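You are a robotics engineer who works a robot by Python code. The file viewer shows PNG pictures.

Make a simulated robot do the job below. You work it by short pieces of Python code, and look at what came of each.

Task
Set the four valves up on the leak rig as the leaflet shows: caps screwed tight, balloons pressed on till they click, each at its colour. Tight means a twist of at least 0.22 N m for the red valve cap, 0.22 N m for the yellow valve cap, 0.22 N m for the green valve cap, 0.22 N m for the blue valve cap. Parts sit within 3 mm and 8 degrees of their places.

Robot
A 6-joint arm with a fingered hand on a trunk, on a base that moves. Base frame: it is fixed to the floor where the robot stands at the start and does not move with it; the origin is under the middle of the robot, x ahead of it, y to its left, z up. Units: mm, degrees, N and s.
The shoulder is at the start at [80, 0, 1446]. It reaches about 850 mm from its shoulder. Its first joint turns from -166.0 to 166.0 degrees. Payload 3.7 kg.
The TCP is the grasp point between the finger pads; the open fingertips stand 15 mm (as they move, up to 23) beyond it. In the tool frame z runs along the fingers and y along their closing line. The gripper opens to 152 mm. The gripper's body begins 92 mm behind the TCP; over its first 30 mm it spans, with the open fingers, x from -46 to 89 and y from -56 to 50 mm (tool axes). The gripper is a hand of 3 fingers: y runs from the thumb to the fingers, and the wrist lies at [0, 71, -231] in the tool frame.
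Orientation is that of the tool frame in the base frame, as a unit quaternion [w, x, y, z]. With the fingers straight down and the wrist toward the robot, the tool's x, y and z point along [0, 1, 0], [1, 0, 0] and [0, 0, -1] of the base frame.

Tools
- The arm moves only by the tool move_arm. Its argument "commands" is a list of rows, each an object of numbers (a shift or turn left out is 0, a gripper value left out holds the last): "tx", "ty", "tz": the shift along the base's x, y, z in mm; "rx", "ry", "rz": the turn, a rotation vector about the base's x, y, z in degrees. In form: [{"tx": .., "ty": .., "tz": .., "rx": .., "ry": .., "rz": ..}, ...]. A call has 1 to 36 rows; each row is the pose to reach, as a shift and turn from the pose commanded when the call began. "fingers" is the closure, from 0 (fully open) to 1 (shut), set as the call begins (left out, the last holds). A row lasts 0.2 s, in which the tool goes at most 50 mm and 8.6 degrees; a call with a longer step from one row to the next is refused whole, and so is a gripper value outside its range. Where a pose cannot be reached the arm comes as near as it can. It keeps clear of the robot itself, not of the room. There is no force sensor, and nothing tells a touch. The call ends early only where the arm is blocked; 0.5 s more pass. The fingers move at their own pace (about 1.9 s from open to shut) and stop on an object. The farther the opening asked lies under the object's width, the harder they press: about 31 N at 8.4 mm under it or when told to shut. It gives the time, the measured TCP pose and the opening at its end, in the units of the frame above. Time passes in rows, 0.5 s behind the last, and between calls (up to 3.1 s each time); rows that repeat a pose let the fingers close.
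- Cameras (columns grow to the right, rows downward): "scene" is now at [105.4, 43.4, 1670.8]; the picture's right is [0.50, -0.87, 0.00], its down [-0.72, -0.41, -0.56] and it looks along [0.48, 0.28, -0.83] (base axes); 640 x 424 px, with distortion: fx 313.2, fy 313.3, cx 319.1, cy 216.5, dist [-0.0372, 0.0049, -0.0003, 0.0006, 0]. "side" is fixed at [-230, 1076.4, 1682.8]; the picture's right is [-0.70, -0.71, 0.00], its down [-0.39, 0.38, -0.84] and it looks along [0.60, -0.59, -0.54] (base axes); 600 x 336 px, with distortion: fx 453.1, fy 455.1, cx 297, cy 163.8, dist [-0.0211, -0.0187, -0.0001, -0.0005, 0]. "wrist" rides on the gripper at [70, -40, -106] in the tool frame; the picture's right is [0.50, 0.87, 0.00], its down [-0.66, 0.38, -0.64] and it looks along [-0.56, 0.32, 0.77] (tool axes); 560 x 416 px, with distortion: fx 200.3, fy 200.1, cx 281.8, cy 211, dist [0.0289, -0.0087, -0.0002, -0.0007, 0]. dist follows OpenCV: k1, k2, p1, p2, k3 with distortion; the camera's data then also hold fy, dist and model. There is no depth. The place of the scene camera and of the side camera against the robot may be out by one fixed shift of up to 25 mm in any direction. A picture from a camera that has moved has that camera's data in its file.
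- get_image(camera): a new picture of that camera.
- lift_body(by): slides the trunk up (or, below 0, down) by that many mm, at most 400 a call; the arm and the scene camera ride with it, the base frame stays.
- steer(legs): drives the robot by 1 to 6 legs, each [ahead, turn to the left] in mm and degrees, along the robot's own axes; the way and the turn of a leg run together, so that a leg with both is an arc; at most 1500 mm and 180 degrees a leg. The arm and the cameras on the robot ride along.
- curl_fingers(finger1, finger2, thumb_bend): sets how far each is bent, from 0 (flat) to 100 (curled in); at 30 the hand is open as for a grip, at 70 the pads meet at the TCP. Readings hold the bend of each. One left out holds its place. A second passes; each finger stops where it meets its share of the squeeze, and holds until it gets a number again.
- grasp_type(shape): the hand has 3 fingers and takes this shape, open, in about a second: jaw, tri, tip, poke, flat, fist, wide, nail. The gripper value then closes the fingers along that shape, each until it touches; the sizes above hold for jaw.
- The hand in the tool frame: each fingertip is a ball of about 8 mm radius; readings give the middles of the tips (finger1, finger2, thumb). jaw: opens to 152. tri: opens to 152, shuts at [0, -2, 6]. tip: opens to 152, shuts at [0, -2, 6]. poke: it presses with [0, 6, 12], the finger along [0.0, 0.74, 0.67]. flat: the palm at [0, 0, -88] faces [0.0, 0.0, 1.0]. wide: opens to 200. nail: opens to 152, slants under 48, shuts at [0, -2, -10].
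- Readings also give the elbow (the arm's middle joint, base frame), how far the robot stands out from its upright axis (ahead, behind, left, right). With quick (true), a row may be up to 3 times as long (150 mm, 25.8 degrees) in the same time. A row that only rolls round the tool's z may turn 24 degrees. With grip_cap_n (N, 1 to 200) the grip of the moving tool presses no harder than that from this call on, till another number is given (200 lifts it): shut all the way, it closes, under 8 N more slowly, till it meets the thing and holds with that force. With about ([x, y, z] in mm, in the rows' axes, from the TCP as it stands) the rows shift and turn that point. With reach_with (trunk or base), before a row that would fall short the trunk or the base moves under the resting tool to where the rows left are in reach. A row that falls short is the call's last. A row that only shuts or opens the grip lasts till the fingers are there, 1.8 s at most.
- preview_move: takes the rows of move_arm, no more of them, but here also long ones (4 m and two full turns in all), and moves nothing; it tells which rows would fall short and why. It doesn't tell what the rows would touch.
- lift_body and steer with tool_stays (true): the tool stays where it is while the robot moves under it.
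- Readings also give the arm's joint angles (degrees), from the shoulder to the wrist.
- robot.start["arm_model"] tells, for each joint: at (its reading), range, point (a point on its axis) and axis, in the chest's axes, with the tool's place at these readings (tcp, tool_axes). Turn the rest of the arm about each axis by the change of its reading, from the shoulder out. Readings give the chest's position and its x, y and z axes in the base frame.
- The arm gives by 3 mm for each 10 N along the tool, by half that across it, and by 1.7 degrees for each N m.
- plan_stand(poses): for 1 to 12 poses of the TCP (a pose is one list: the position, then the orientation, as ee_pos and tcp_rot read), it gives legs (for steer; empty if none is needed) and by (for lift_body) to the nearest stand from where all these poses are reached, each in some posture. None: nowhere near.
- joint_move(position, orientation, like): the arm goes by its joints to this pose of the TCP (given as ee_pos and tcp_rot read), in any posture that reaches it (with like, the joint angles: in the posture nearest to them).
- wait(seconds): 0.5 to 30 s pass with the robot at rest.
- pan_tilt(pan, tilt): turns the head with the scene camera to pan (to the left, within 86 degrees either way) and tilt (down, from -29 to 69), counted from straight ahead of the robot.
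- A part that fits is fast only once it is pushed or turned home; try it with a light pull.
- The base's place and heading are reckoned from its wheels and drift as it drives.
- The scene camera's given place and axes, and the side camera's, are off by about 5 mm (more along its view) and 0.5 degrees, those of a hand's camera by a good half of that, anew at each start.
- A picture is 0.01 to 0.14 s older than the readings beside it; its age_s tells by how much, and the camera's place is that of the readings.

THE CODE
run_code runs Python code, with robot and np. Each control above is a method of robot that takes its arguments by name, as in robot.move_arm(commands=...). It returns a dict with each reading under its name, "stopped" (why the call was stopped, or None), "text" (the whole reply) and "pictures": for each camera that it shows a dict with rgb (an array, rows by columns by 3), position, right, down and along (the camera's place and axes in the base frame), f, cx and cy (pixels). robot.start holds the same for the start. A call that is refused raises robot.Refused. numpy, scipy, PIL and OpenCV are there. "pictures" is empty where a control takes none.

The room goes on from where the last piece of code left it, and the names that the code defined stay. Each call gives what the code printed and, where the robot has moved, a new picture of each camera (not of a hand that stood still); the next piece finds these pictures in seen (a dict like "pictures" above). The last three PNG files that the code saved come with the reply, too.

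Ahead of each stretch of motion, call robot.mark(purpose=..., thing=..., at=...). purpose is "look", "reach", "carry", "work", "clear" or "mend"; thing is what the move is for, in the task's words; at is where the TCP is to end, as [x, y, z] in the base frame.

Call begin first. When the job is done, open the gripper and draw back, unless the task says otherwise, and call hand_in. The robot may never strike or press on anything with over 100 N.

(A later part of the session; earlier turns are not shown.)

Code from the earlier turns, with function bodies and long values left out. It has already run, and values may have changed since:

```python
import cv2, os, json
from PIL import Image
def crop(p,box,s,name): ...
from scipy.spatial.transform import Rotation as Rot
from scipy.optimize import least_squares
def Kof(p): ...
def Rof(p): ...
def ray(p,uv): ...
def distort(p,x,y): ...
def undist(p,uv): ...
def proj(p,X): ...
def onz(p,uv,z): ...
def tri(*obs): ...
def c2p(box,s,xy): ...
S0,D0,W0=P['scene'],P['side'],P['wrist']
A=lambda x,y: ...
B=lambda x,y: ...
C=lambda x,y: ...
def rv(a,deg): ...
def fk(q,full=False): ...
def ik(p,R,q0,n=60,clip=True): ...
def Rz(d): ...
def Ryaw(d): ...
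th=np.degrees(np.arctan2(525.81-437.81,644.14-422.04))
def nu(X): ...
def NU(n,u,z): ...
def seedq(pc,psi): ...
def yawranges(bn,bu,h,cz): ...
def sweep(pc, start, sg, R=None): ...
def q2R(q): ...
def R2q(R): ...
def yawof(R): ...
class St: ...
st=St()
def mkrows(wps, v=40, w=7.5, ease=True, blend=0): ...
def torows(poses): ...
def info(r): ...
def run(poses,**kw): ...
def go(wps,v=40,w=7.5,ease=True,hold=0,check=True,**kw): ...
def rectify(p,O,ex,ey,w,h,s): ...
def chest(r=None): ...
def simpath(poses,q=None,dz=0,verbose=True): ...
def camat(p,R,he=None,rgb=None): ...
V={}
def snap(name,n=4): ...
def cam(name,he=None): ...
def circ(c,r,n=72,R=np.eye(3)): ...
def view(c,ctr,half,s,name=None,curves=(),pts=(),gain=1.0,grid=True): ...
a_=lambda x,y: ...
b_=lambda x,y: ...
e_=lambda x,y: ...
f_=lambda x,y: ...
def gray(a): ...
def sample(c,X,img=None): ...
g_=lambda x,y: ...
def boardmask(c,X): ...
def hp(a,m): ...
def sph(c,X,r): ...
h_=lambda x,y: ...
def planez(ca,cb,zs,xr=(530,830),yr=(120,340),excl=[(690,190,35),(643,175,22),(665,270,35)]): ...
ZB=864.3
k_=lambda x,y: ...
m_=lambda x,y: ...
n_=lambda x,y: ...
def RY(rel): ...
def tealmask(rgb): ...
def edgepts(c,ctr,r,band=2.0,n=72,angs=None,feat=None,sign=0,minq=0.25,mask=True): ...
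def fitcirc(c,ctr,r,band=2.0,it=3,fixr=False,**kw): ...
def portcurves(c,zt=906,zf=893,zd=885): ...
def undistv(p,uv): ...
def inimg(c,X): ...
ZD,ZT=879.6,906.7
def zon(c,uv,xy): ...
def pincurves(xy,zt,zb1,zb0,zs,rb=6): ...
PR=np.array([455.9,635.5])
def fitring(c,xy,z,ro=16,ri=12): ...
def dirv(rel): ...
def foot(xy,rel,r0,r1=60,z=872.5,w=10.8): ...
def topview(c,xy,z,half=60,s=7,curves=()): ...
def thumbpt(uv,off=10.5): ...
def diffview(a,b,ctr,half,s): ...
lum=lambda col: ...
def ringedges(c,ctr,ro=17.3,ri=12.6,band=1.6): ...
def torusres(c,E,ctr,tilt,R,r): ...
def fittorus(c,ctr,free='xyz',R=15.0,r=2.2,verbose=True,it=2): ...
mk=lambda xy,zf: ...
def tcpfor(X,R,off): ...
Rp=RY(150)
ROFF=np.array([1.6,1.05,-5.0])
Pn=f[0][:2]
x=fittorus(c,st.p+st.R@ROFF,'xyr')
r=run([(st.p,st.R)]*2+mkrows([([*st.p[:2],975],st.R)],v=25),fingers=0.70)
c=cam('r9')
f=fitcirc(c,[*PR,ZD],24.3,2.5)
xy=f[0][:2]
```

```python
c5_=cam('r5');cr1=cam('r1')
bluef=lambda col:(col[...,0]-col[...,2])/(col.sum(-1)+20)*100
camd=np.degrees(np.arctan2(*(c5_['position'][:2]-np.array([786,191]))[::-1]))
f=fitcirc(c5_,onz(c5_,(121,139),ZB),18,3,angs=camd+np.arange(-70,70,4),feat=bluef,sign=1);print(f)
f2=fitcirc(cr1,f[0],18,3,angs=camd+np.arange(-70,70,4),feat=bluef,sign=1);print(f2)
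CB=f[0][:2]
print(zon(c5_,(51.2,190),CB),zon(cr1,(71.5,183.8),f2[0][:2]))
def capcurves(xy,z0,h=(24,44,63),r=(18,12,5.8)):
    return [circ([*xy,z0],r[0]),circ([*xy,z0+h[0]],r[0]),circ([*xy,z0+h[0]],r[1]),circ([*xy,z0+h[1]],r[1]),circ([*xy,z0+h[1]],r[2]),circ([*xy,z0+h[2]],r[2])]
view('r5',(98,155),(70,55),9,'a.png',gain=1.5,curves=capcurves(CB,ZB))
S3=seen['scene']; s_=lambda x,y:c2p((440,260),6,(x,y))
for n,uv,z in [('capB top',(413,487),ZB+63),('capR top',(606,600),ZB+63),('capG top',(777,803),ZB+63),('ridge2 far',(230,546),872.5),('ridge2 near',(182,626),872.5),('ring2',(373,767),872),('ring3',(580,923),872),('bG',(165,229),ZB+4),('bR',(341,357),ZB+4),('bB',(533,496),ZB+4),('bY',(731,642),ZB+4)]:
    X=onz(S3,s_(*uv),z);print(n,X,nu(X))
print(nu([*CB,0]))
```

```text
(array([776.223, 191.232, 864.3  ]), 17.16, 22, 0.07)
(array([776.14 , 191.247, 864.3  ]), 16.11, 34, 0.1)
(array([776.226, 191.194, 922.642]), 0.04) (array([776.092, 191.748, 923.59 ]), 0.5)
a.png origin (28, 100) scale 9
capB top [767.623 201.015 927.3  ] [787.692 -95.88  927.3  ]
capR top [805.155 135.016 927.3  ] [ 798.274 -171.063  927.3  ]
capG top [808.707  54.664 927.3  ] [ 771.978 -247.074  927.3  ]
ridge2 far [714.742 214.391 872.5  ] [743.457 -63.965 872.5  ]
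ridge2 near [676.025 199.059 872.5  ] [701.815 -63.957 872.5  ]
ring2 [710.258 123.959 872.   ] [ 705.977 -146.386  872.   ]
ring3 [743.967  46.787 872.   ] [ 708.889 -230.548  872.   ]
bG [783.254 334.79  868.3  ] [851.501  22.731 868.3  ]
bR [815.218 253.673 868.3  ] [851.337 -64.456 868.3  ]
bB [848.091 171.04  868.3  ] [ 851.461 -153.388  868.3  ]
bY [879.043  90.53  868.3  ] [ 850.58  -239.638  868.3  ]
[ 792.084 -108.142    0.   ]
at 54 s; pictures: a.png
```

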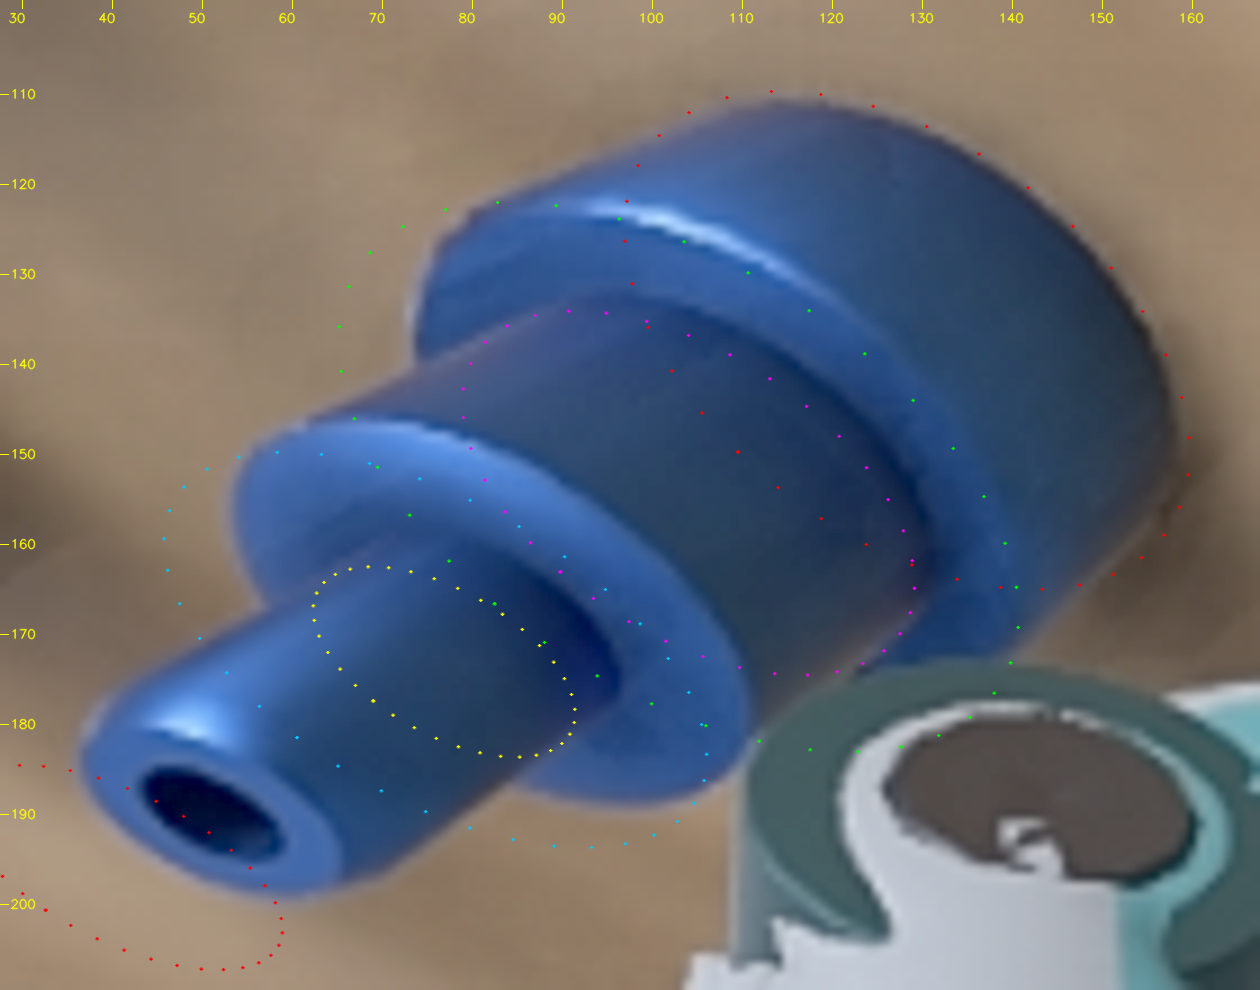

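```python
def capcurves(xy,z0,h=(22,40.5,58.4),r=(17.1,12,5.8)):
    return [circ([*xy,z0],r[0]),circ([*xy,z0+h[0]],r[0]),circ([*xy,z0+h[0]],r[1]),circ([*xy,z0+h[1]],r[1]),circ([*xy,z0+h[2]],3,36)]
CR=NU(803,-183,0)[:2]
wp=[([480,590,1000],RY(150)),([700,280,1000],RY(130)),([*CR,985],RY(123)),([*CR,950],RY(123))]
simpath(mkrows(wp+[([*CR,882],RY(123))]))
robot.mark(purpose='reach',thing='red valve cap',at=[*CR,883])
r=robot.grasp_type(shape='jaw'); st.last=r
r=go(wp,v=[40,45,40,20],fingers=0.69); snap('c1'); print(r['fingertips'])
view('c1',(282,165),(50,50),9,'a.png',gain=1.3,curves=capcurves(CR,ZB))
view('c1',(280,160),(280,160),2,'b.png')
```

```text
bad [] min [ -42.    9.    0.   43.  -40. -101. -146.] max [  39.   33.    0.  108.  -21.  -44. -103.] end [  39.   33.    0.   43.  -29.  -44. -134.]
t 58.8 stopped None ee [813.9, 125.3, 951.2] cmd [813.9 125.7 950. ] yaw 123.1 open 47.0 bend [57.0, 58.0, 57.0] q [38.6, 29.5, 0.0, 64.9, -22.3, -60.7, -143.8] chest [227.8, 154.3, 1477.0]
c1 ee-cmd [-0.  -0.4  1.2] [0.05 0.15 0.05] cam-cmd [-2.  -3.1  1.4] [-0.05  0.05  0.03] fk-cmd [-0.2  0.6  1.7] [0.08 0.03 0.09]
[[27.9, 16.1, 6.1], [-26.9, 16.6, 6.4], [-0.3, -32.4, 5.4]]
a.png origin (232, 115) scale 9
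b.png origin (0, 0) scale 2
at 59 s; pictures: scene, wrist, side, a.png, b.png
```

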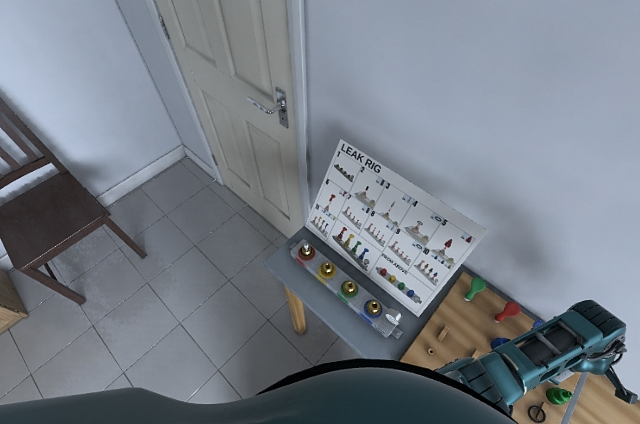

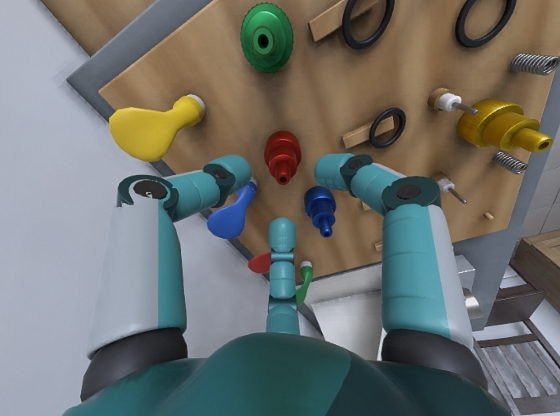

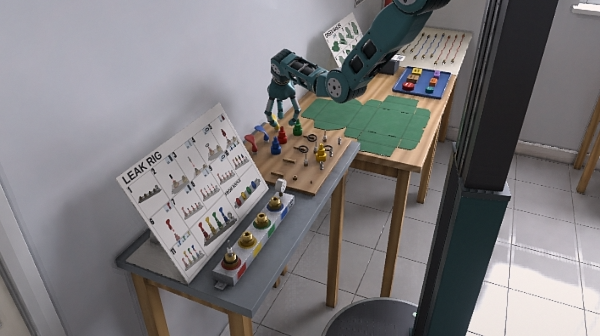

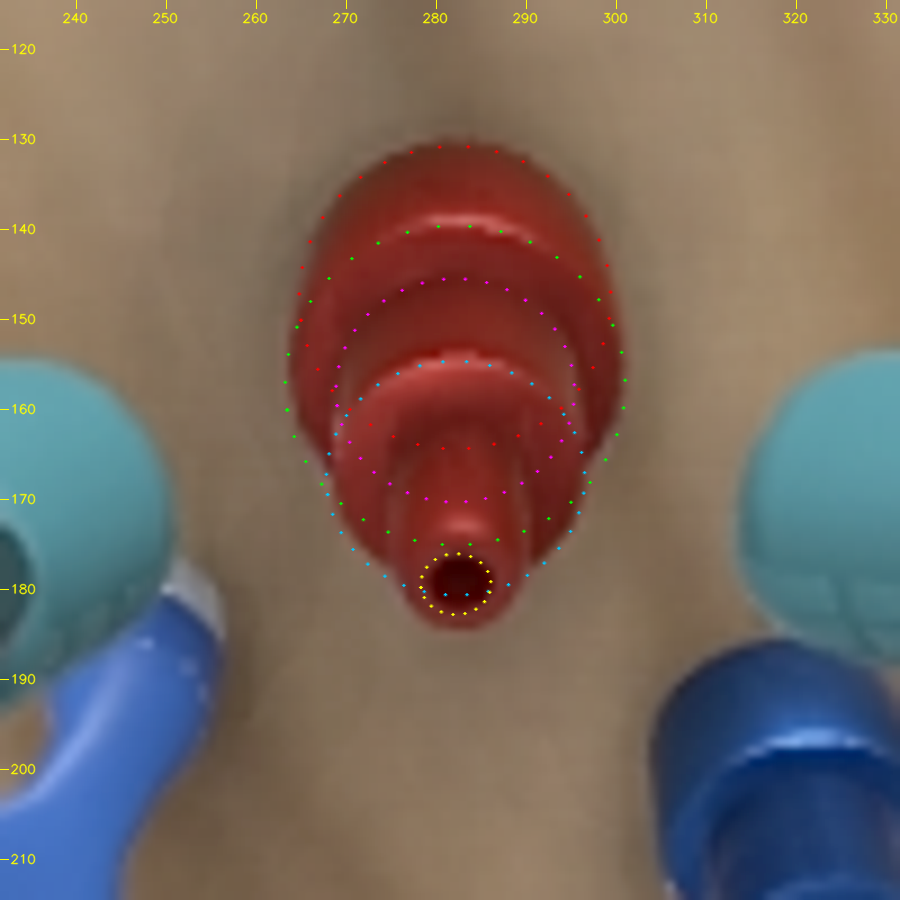

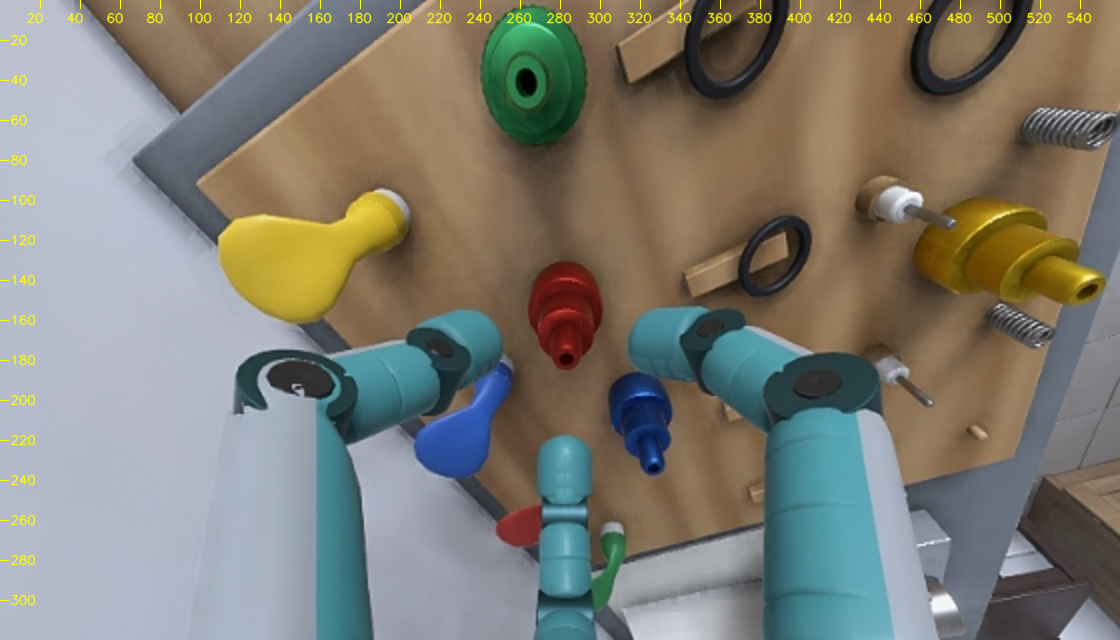

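```python
def colmask(rgb,k):
    a=rgb.astype(float);r,g,b=a[...,0],a[...,1],a[...,2]
    if k=='g': return (g>r*1.35)&(g>b*1.18)
    if k=='r': return (r>g*1.9)&(r>b*1.8)
    if k=='b': return (b>r*1.5)&(b>g*1.25)
    if k=='y': return (r>b*2.2)&(g>b*1.9)
def carve(views,k,ctr,ext=(-30,65,-40,40,0,100),step=1.0):
    ns,us,zs=np.meshgrid(np.arange(ext[0],ext[1],step),np.arange(ext[2],ext[3],step),np.arange(ext[4],ext[5],step),indexing='ij')
    L=np.stack([ns,us,zs],-1).reshape(-1,3);X=L@Rz(th).T+[*ctr,ZB];ok=np.ones(len(X),bool);cnt=np.zeros(len(X))
    for nm in views:
        c=cam(nm);m=colmask(c['rgb'],k);hand=cv2.dilate(HANDM(c['rgb']),np.ones((3,3)))>0
        m=cv2.dilate(m.astype(np.uint8),np.ones((3,3)))>0
        uv=np.rint(proj(c,X)).astype(int);ins=(uv[:,0]>=0)&(uv[:,0]<560)&(uv[:,1]>=0)&(uv[:,1]<416)
        u=np.clip(uv[:,0],0,559);v=np.clip(uv[:,1],0,415)
        ok&=~ins|m[v,u]|hand[v,u];cnt+=ins&m[v,u]
    return L[ok&(cnt>=3)]
def HANDM(rgb):
    a=rgb.astype(int); return ((a[...,1]>a[...,0]+14)&(a[...,2]>a[...,0]+16)&(abs(a[...,2]-a[...,1])<20)).astype(np.uint8)
BG=onz(cam('r1'),(224,256),ZB+4)[:2];print(nu([*BG,0]),nu(onz(cam('n1'),(89,189),ZB+4)),nu(onz(cam('c1'),(306,266),ZB+4)))
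L=carve(['h1','h2','n1','r1','r5','h3'],'g',BG)
for z in range(6,100,6):
    s=L[L[:,2]==z]
    if len(s):print(z,'n',s[:,0].min(),s[:,0].max(),'u',s[:,1].min(),s[:,1].max())
cc=cam('c1');print('yellow',nu(onz(cc,(196,105),ZB+4)),'blue',nu(onz(cc,(249,186),ZB+4)))
Image.fromarray(np.hstack([view('r5',(212,290),(40,45),6,gain=1.2),view('n1',(52,212),(55,45),6,gain=1.2)])).save('a.png')
crop(D0,(235,105,300,160),14,'b.png')
```

```text
[855.597   9.779   0.   ] [849.46    6.008 868.3  ] [856.117   5.534 868.3  ]
6 n -5.0 64.0 u -9.0 24.0
12 n -14.0 64.0 u -12.0 26.0
18 n -21.0 64.0 u -14.0 26.0
24 n -28.0 64.0 u -15.0 29.0
30 n -30.0 64.0 u -16.0 32.0
36 n -30.0 64.0 u -16.0 30.0
42 n -30.0 64.0 u -16.0 27.0
48 n -30.0 55.0 u -16.0 22.0
54 n -30.0 42.0 u -19.0 17.0
60 n -30.0 27.0 u -21.0 11.0
66 n -30.0 11.0 u -22.0 3.0
72 n -30.0 -6.0 u -24.0 -5.0
78 n -30.0 -23.0 u -25.0 -14.0
yellow [ 849.747 -250.763  868.3  ] blue [ 854.375 -162.85   868.3  ]
at 59 s; pictures: a.png, b.png
```

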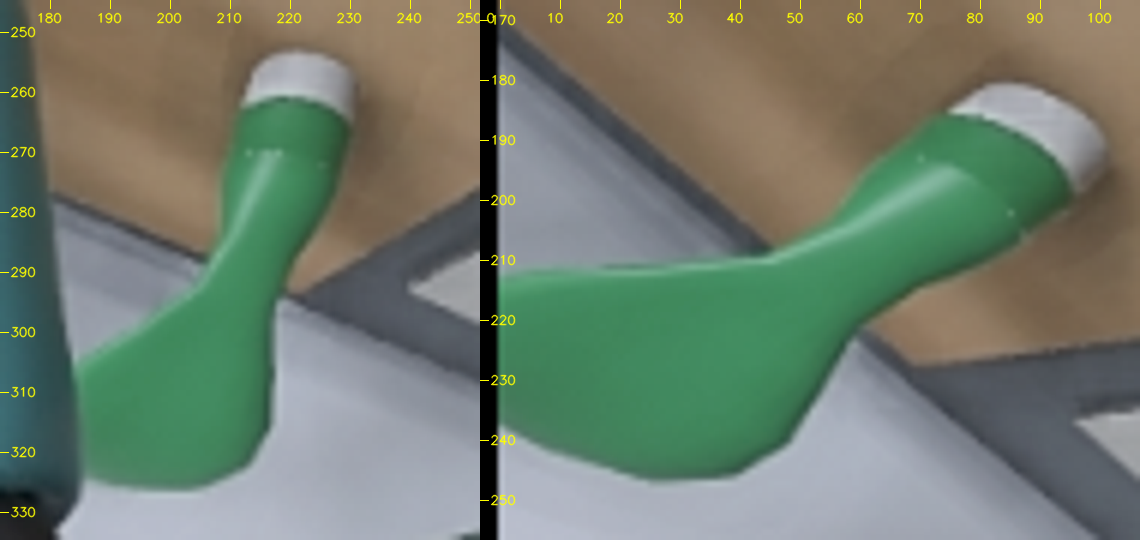

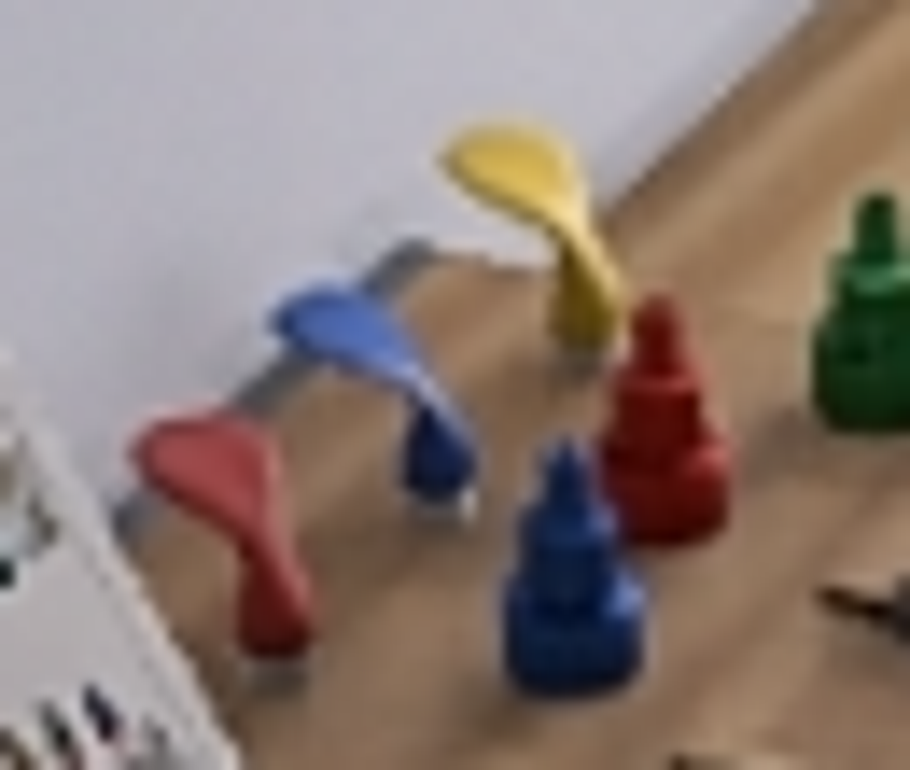

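```python
CR=CR+np.array([-0.05,-0.3])
r=go([([*CR,882],st.R)],v=22); snap('c2')
a=view('c2',(282,205),(45,55),7,gain=1.3,curves=capcurves(CR,ZB))
r=run([(st.p,st.R)]*2,fingers=1.0,grip_cap_n=15); snap('c3'); print(r['fingertips'])
Image.fromarray(np.hstack([a,view('c3',(282,205),(45,55),7,gain=1.3,curves=capcurves(CR,ZB))])).save('a.png')
```

```text
t 60.2 stopped None ee [811.9, 123.7, 881.9] cmd [813.9 125.4 882. ] yaw 123.1 open 47.0 bend [57.0, 58.0, 57.0] q [38.6, 33.1, 0.0, 43.3, -28.3, -44.4, -134.1] chest [228.1, 154.1, 1476.9]
c2 ee-cmd [-2.  -1.7 -0.1] [0.05 0.15 0.05] cam-cmd [-1.8 -1.5  0.4] [-0.03  0.14 -0.06] fk-cmd [-0.5  0.7  1.9] [0.05 0.03 0.06]
t 61.7 stopped None ee [811.7, 123.8, 882.3] cmd [813.9 125.4 882. ] yaw 123.1 open 29.0 bend [63.0, 62.0, 62.0] q [38.6, 33.0, 0.0, 43.4, -28.4, -44.4, -134.1] chest [227.8, 154.2, 1476.9]
c3 ee-cmd [-2.2 -1.6  0.3] [0.05 0.15 0.05] cam-cmd [-2.1 -1.4  0.7] [-0.06  0.1  -0.07] fk-cmd [-1.   0.4  1.6] [-0.05  0.04  0.08]
[[19.1, 10.8, 6.0], [-20.8, 12.3, 6.2], [0.4, -21.9, 5.7]]
at 62 s; pictures: scene, wrist, side, a.png
```

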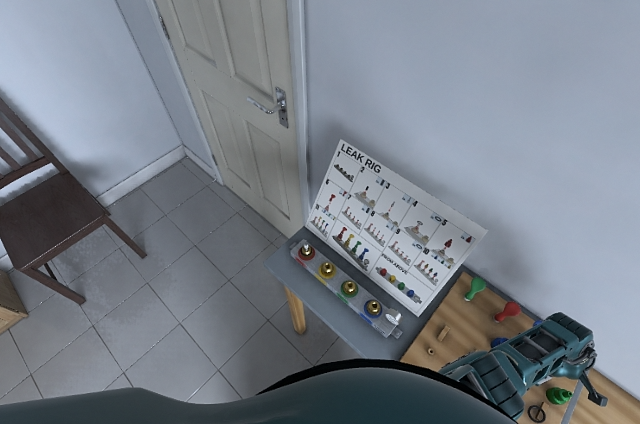

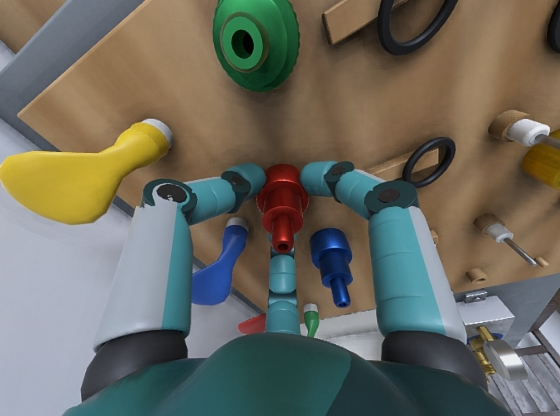

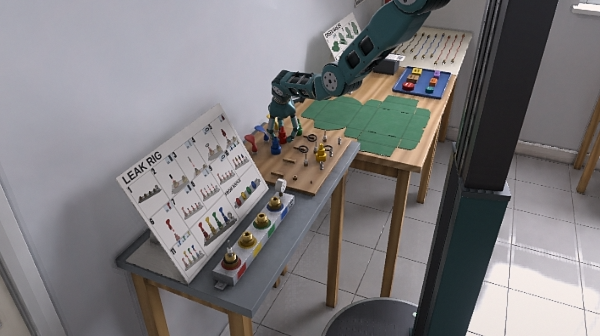

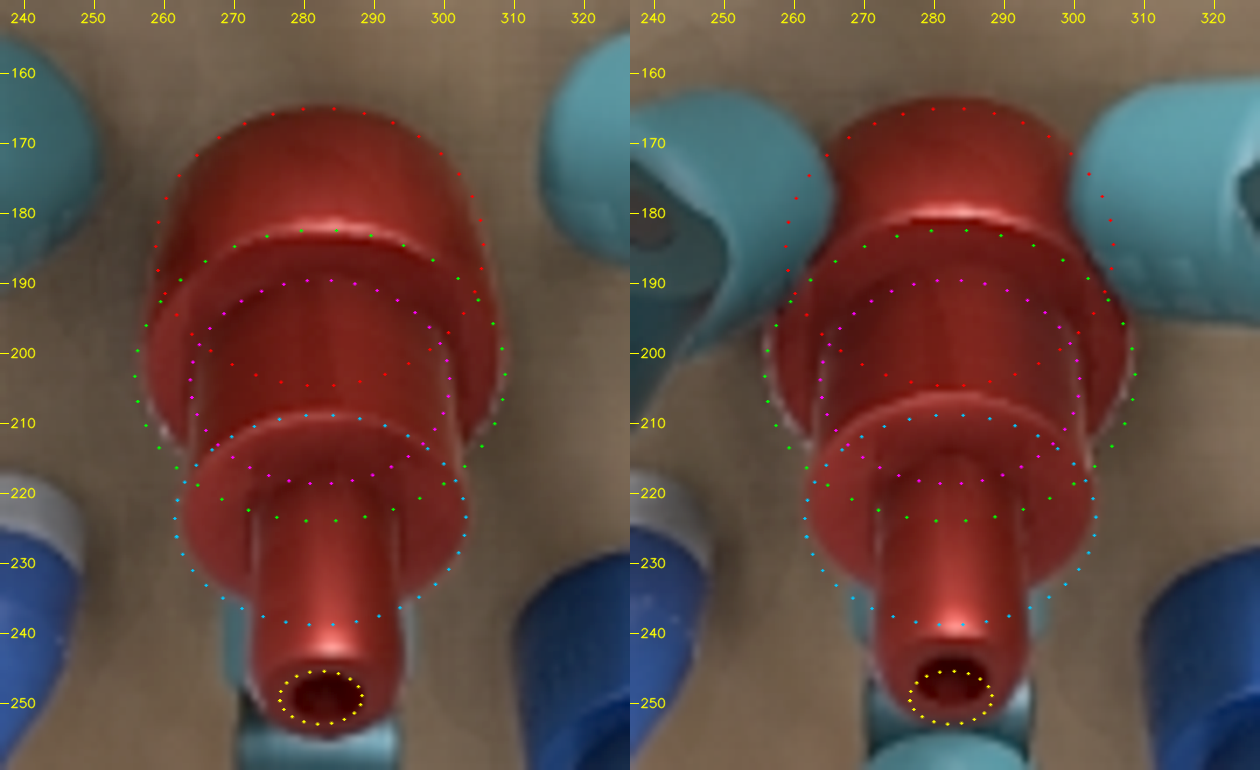

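```python
robot.mark(purpose='carry',thing='red valve cap onto the red port',at=[*PR,912])
wp=[([*CR,915],RY(123)),([790,160,975],RY(124)),([690,290,1000],RY(128)),([490,580,1000],RY(138)),([*PR,992],RY(140))]
r=go(wp,v=[22,35,45,45,30]); snap('c4'); print(r['fingertips'])
c=cam('c4');f=fitcirc(c,[*PR,ZD],24.3,2.5);print(f)
z0=st.p[2]-17.7
view('c4',(282,185),(50,75),7,'a.png',gain=1.3,curves=capcurves(st.p[:2],z0,r=(16.6,11.8,5.8))+[circ(f[0],24.3)])
```

```text
t 66.1 stopped None ee [453.2, 633.8, 992.6] cmd [455.9 635.5 992. ] yaw 139.7 open 29.2 bend [63.0, 62.0, 62.0] q [-44.0, 30.4, 0.0, 72.3, -41.0, -104.2, -92.8] chest [227.8, 154.4, 1476.9]
c4 ee-cmd [-2.7 -1.7  0.6] [ 0.09  0.07 -0.33] cam-cmd [-1.6 -2.2 -0.9] [ 0.1   0.15 -0.33] fk-cmd [-0.5 -0.6  0.8] [ 0.12  0.11 -0.32]
[[19.1, 10.8, 6.0], [-19.9, 11.7, 5.7], [0.4, -21.1, 7.2]]
(array([455.907, 635.566, 879.6  ]), 24.47, 71, 0.11)
a.png origin (232, 110) scale 7
at 66 s; pictures: scene, wrist, side, a.png
```

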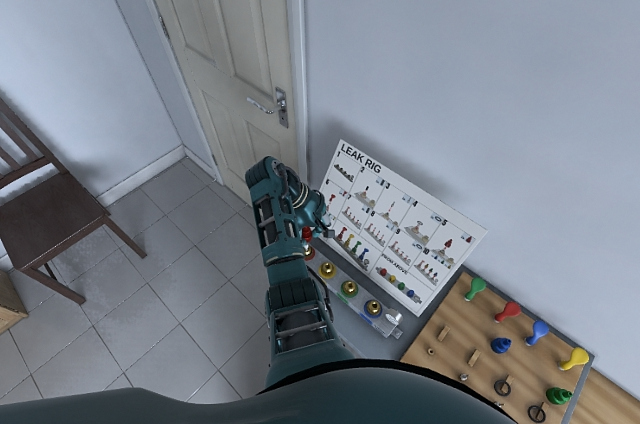

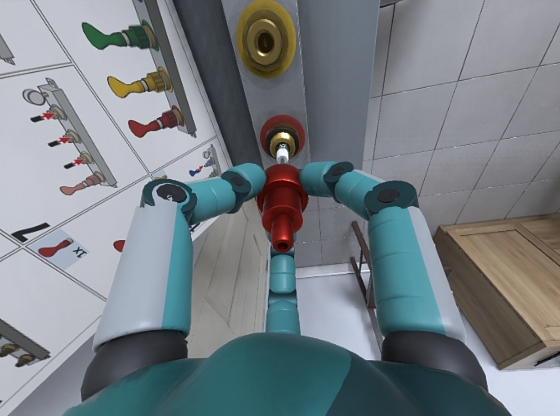

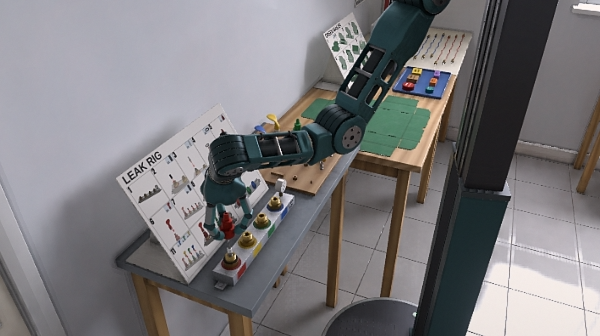

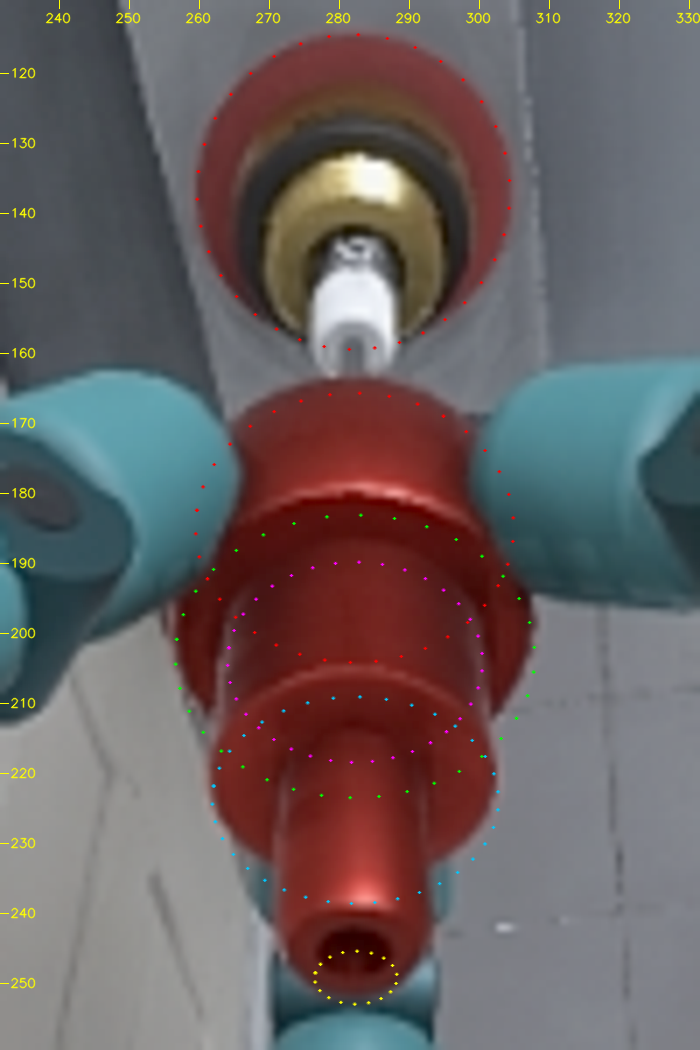

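```python
ECAM=np.array([0.866,-0.5,0]);ERT=np.array([0.5,0.866,0])
def grip_frame(bot,top):
    # bot, top: points of the part's axis in the tool frame; returns (bot, tilt rotation)
    a=(bot-top)/np.linalg.norm(bot-top); k=np.cross(a,[0,0,1.]); Rt=Rot.from_rotvec(k).as_matrix()
    return bot,Rt
def pose_for(G,xy,z,rel):
    R=RY(rel)@G[1]; return (np.array([*xy,z])-R@G[0],R)
GC=grip_frame(1.0*ECAM+[0,0,17.9],2.1*ECAM-0.2*ERT+[0,0,-40.5])
r=go([pose_for(GC,PR,957,215)],v=20,w=8); snap('c5')
c=cam('c5');f=fitcirc(c,[*PR,ZD],24.3,2.5,angs=np.arange(-120,121,4)+th+335);print(f)
view('c5',(282,185),(50,75),7,'a.png',gain=1.3,curves=capcurves(PR,957,r=(16.6,11.8,5.8))+[circ(f[0],24.3)])
```

```text
t 68.8 stopped None ee [453.7, 633.5, 976.1] cmd [454.6 635.5 974.9] yaw -145.1 open 29.2 bend [63.0, 62.0, 62.0] q [-38.6, 16.9, 0.0, 90.7, -12.3, -68.6, -163.4] chest [227.7, 154.5, 1476.9]
c5 ee-cmd [-0.9 -2.   1.2] [-0.05 -0.25 -0.08] cam-cmd [-1.3 -0.8  1.1] [ 0.14 -0.29 -0.17] fk-cmd [-0.3  0.3  1.8] [ 0.01 -0.18 -0.14]
(array([455.496, 636.144, 879.6  ]), 24.4, 61, 0.1)
a.png origin (232, 110) scale 7
at 69 s; pictures: scene, wrist, side, a.png
```

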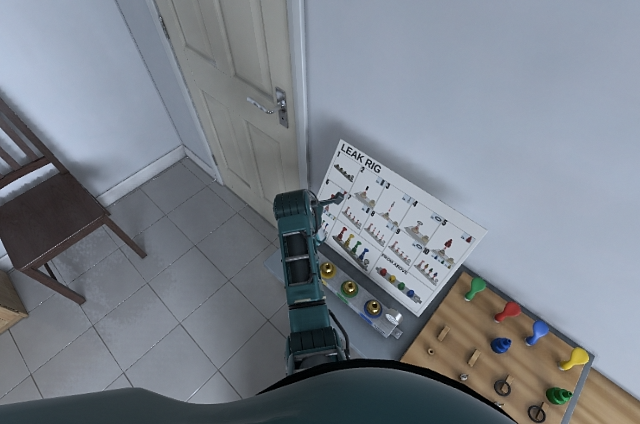

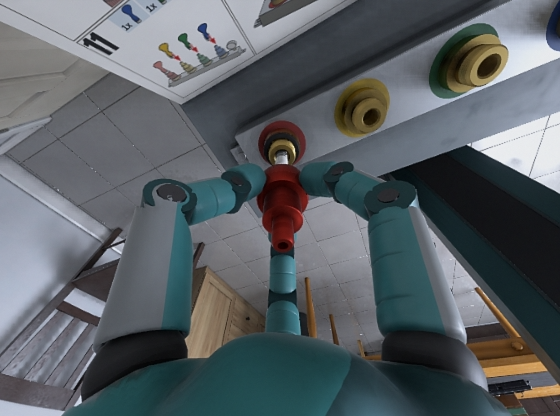

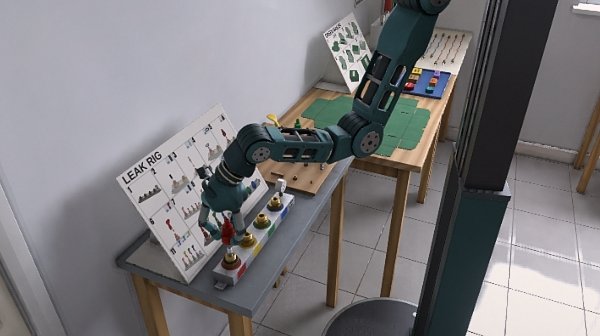

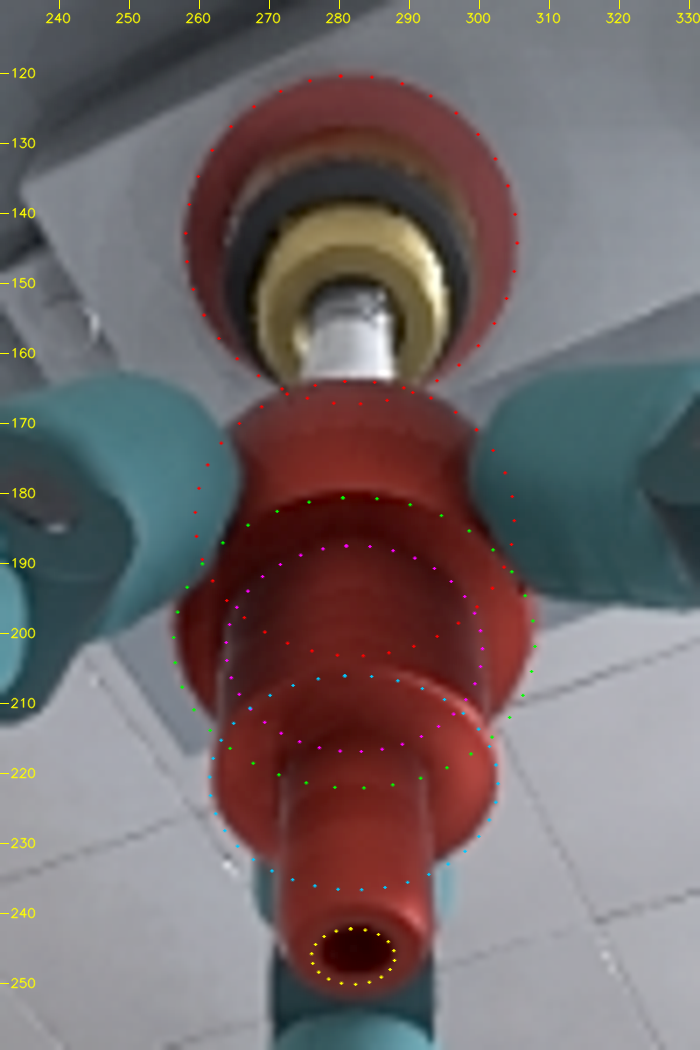

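```python
RIGD=np.array([28.8,-74.62]);PORT=[np.array([455.8,635.7])+i*RIGD for i in range(4)]
def discfeat(k):
    if k==0: return lambda col:(col[...,1]+col[...,2]-2*col[...,0])/(col.sum(-1)+30)*100
    if k==1: return lambda col:(2*col[...,2]-col[...,0]-col[...,1])/(col.sum(-1)+30)*100
    if k==2: return lambda col:(2*col[...,0]-col[...,1]-col[...,2]*.5)/(col.sum(-1)+30)*100
    return lambda col:(col[...,0]+col[...,1]-2*col[...,2])/(col.sum(-1)+30)*100
def isgrey(col): return (np.ptp(col,axis=-1)<0.2*col.max(-1))&(col.max(-1)>45)
def discedges(c,k,band=1.8):
    E=edgepts(c,[*PORT[k],ZD],24.35,band,n=120,mask=False,minq=0.0)
    if len(E)==0: return E
    ctr=np.array([*PORT[k],ZD]);d=(E-ctr);d/=np.linalg.norm(d,axis=1)[:,None]
    cc=(E-c['position'])@Rof(c).T
    ok=inimg(c,E+2*d)&inimg(c,E-2*d)&(cc[:,2]>0.45*np.linalg.norm(cc,axis=1))
    o,i=sample(c,E+1.6*d),sample(c,E-1.6*d)
    r,g,b=i[:,0],i[:,1],i[:,2]
    ins=[(r>g*1.45)&(r>b*1.35),(r>b*1.5)&(g>b*1.35),(g>r*1.3)&(g>b*1.08),(b>r*1.5)&(b>g*1.25)][k]
    return E[ok&isgrey(o)&ins]
def locate(nm,show=False,tilt=0.25):
    v=V[nm];p,R=v['p'].copy(),v['R'].copy();x=np.zeros(6)
    mk=lambda x:camat(p+x[:3],Rot.from_rotvec(np.radians(x[3:])).as_matrix()@R,None,v['rgb'])
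    for it in range(3):
        c=mk(x);obs=[]
        for k in range(4):
            E=discedges(c,k,2.5 if it==0 else 1.4)
            if len(E)>=8: obs.append((k,undistv(c,proj(c,E)),np.linalg.norm(E-c['position'],axis=1)))
        def res(x):
            c=mk(x);Rc=Rof(c);out=[]
            for k,n,dist in obs:
                D=n@Rc;X=c['position']+D*((ZD-c['position'][2])/D[:,2])[:,None]
                out.append((np.hypot(*(X[:,:2]-PORT[k]).T)-24.35)/(dist/150*0.25))
            return np.concatenate(out+[x[:3]/5,x[3:5]/tilt*2,x[5:]/2])
        s=least_squares(res,x,loss='soft_l1',f_scale=0.7);x=s.x
    print(nm,'dev',x[:3].round(2),'rot',x[3:].round(2),[(k,len(n)) for k,n,_ in obs],'res',np.median(abs(s.fun)).round(2))
    v['dev']=x; return x,mk(x)
for nm in ('p1','p2','p3','n4','n5','r6','r7','r8','c4','c5'): locate(nm)
Pn=np.array([455.55,636.0])
r=go([pose_for(GC,Pn,925,215),pose_for(GC,Pn,902,215)],v=[14,7]); snap('c6'); x,c=locate('c6')
view(c,(282,200),(50,65),8,'a.png',gain=1.5,curves=capcurves(PORT[0],902+x[2],r=(16.6,11.8,5.8))+[circ([*PORT[0],ZD],24.3)])
```

```text
p1 dev [-0.73 -0.08  0.18] rot [ 0.02 -0.    0.04] [(0, 11), (1, 103), (2, 120)] res 0.28
p2 dev [0.03 0.28 0.05] rot [-0.19  0.    0.02] [(0, 88), (1, 120), (2, 34)] res 0.3
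p3 dev [ 0.1   0.01 -0.12] rot [-0.15 -0.06 -0.06] [(0, 60), (1, 113), (2, 28)] res 0.35
n4 dev [-0.28  0.39 -0.34] rot [ 0.01 -0.01  0.25] [(0, 88), (1, 95)] res 0.3
n5 dev [-0.12  0.24  0.09] rot [0.02 0.01 0.38] [(0, 66), (1, 90)] res 0.35
r6 dev [ 0.37  0.69 -0.65] rot [0.09 0.04 0.25] [(0, 94), (1, 87)] res 0.3
r7 dev [ 0.27  0.91 -0.91] rot [0.35 0.04 0.23] [(0, 52), (1, 78)] res 0.37
r8 dev [1.01 0.14 0.84] rot [0.56 0.03 0.19] [(0, 36), (1, 77)] res 0.06
c4 dev [-0.14  0.31 -1.41] rot [ 0.16  0.04 -0.04] [(0, 92), (1, 99)] res 0.27
c5 dev [-0.1  -0.26 -0.19] rot [-0.13 -0.18  0.08] [(0, 94), (1, 120), (2, 78), (3, 26)] res 0.27
t 70.7 stopped None ee [452.9, 635.4, 921.5] cmd [454.2 636.  919.9] yaw -145.3 open 29.2 bend [63.0, 62.0, 62.0] q [-38.7, 16.3, 0.0, 79.7, -13.9, -57.3, -160.3] chest [227.8, 152.9, 1477.0]
c6 ee-cmd [-1.3 -0.6  1.6] [-0.05 -0.25 -0.33] cam-cmd [-2.2 -0.9  2.5] [ 0.02 -0.31 -0.31] fk-cmd [0.2 0.4 2.4] [-0.   -0.33 -0.2 ]
c6 dev [ 0.89 -0.41  0.33] rot [-0.21 -0.13 -0.08] [(0, 48), (1, 100), (2, 45)] res 0.32
a.png origin (232, 135) scale 8
at 71 s; pictures: scene, wrist, side, a.png
```

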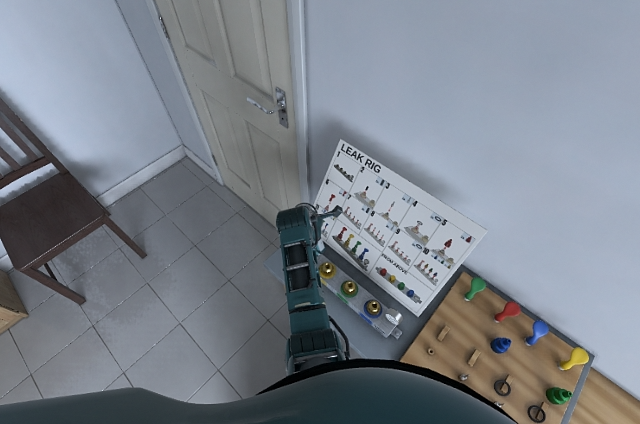

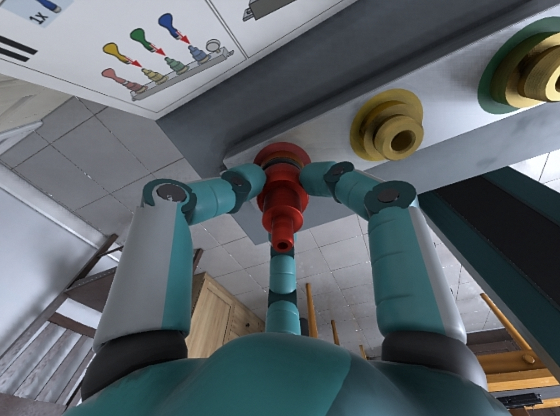

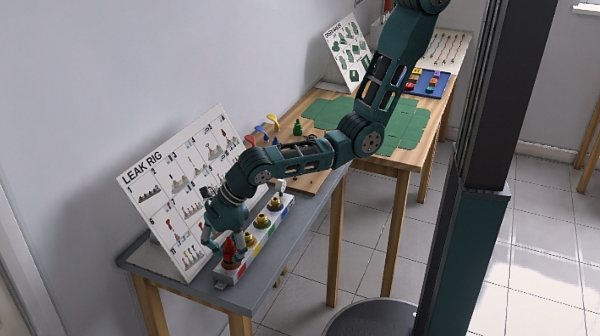

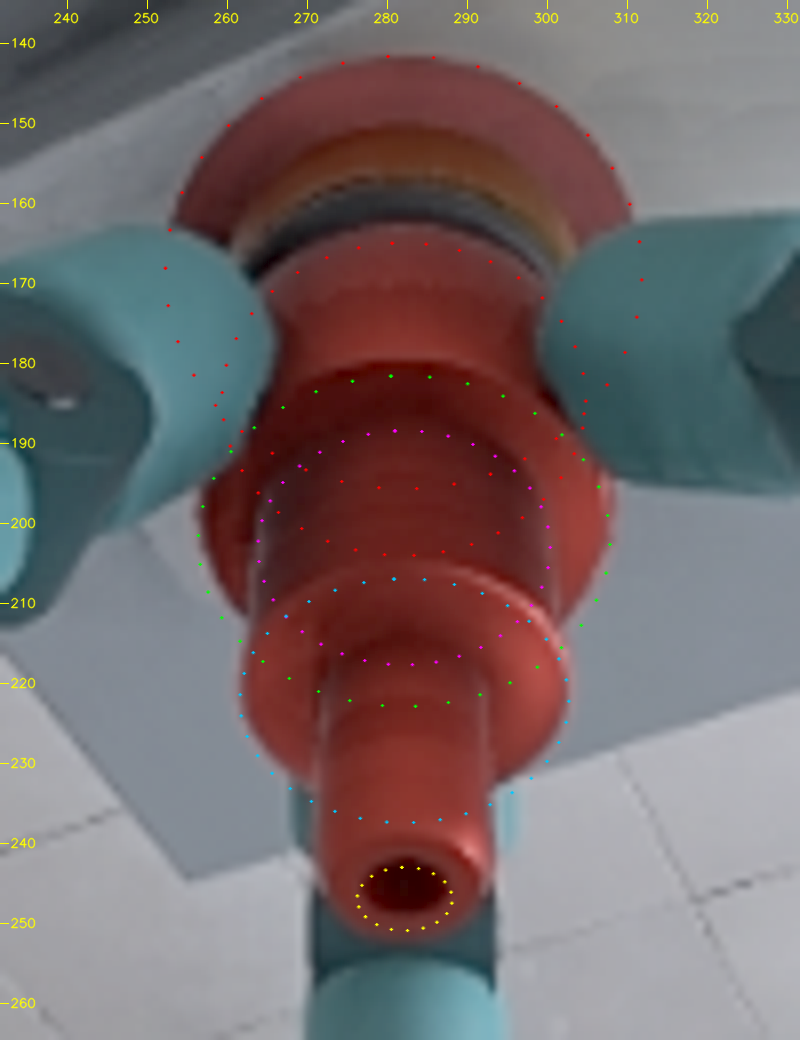

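```python
Pn=np.array([455.1,636.1])
r=go([pose_for(GC,Pn,897,215)],v=3); snap('c7'); x,c=locate('c7')
view(c,(282,200),(50,65),8,'a.png',gain=1.5,curves=capcurves(PORT[0],897+x[2],r=(16.6,11.8,5.8))+[circ([*PORT[0],ZD],24.3)])
```

```text
t 71.8 stopped None ee [454.4, 635.2, 920.6] cmd [453.8 636.1 914.9] yaw -145.3 open 29.8 bend [63.0, 62.0, 62.0] q [-38.7, 16.5, 0.0, 79.1, -14.1, -56.7, -160.1] chest [228.2, 153.0, 1476.1]
c7 ee-cmd [ 0.6 -0.9  5.7] [ 0.24 -0.46 -0.33] cam-cmd [-1.5 -0.6  4.7] [ 0.21 -0.39 -0.34] fk-cmd [1.6 2.  5.4] [ 0.19 -0.48 -0.23]
c7 dev [ 1.5  -0.15  4.33] rot [-0.08 -0.11 -0.06] [(0, 46), (1, 100), (2, 47)] res 0.27
a.png origin (232, 135) scale 8
at 72 s; pictures: scene, wrist, side, a.png
```

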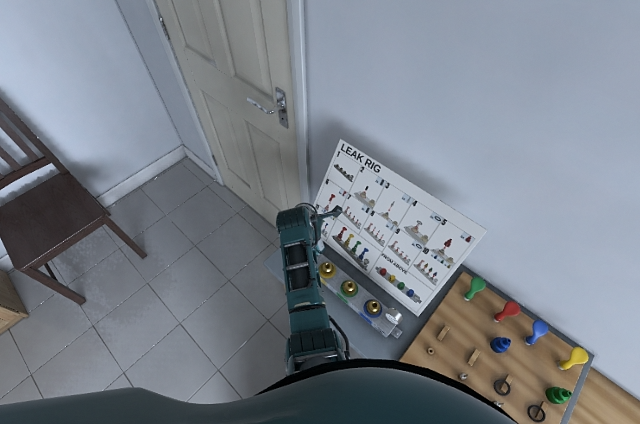

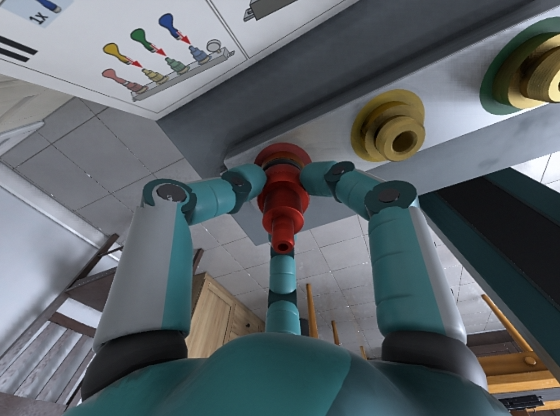

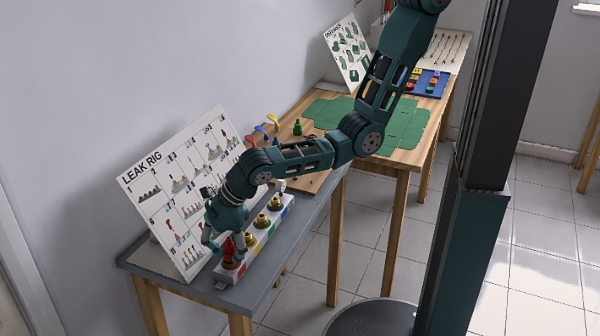

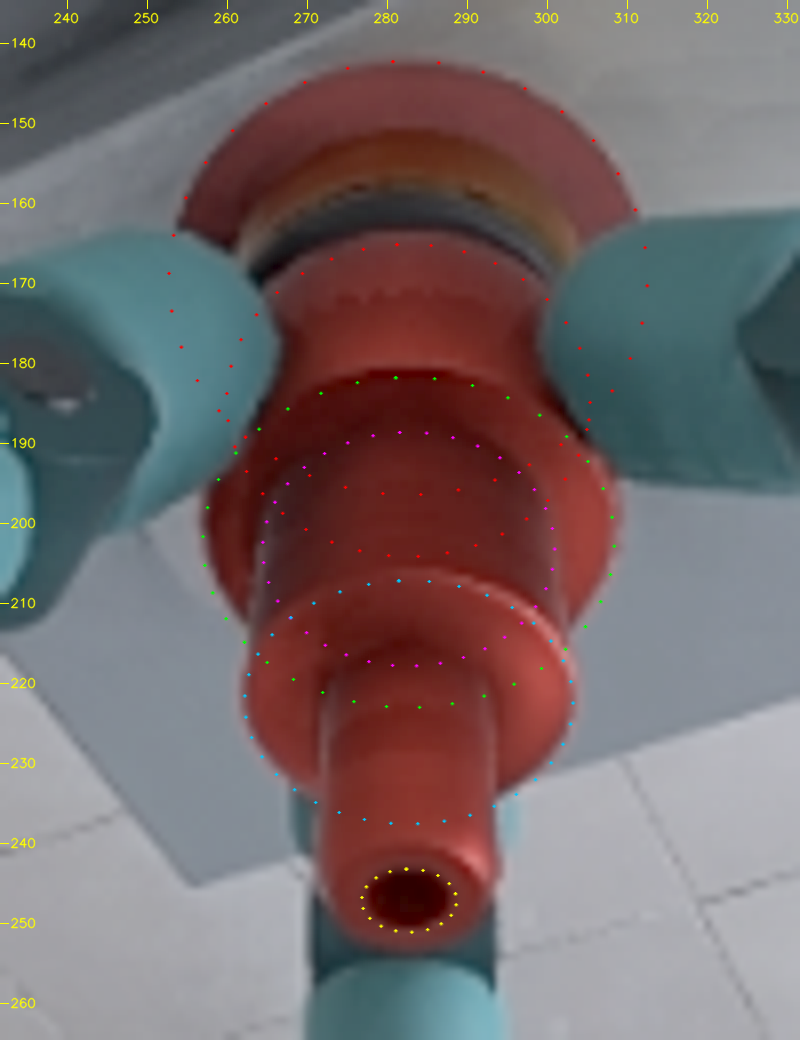

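```python
def twistposes(G,xy,z0,z1,r0,r1,w=8.2):
    n=int(np.ceil(abs(r1-r0)/w)); return [pose_for(G,xy,z0+(z1-z0)*(i+1)/n,r0+(r1-r0)*(i+1)/n) for i in range(n)]
for lo in (120,110,100,90): 
    print(lo,end=' ');simpath(twistposes(GC,Pn,899.5,899,215,lo))
simpath(twistposes(GC,Pn,899.5,899,215,224))
robot.mark(purpose='work',thing='red valve cap: screw tight',at=[*PR,913])
Pn=np.array([455.8,635.7])
poses=twistposes(GC,Pn,899.5,899,215,110)
print(robot.preview_move(commands=torows(poses))['text'])
```

```text
120 bad [] min [ -45.   17.    0.   36.  -41.  -97. -150.] max [-40.  41.   0.  78. -20. -59. -62.] end [-43.  41.   0.  36. -36. -97. -62.]
110 bad [] min [ -45.   17.    0.   24.  -41.  -97. -150.] max [-40.  47.   0.  78. -20. -59. -51.] end [-43.  47.   0.  24. -32. -96. -51.]
100 bad [(14, 19.4)] min [ -45.   17.    0.   16.  -41.  -97. -150.] max [-40.  50.   0.  78. -20. -59. -42.] end [-42.  50.   0.  16. -27. -97. -42.]
90 bad [(13, 0.8), (14, 7.6), (15, 13.3)] min [ -45.   17.    0.    2.  -41.  -97. -150.] max [-40.  58.   0.  78. -20. -59. -31.] end [-40.  57.   0.   2. -22. -93. -31.]
bad [(1, 4.5)] min [ -38.   16.    0.   79.   -9.  -56. -172.] max [ -37.   16.    0.   80.   -5.  -55. -167.] end [ -37.   16.    0.   80.   -5.  -55. -172.]
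every row is in reach
fingertips at the last pose, as now bent (base frame): [[433.0, 631.0, 912.0], [462.0, 658.0, 912.0], [469.0, 620.0, 913.0]]
at 72 s; pictures: scene, wrist, side
```

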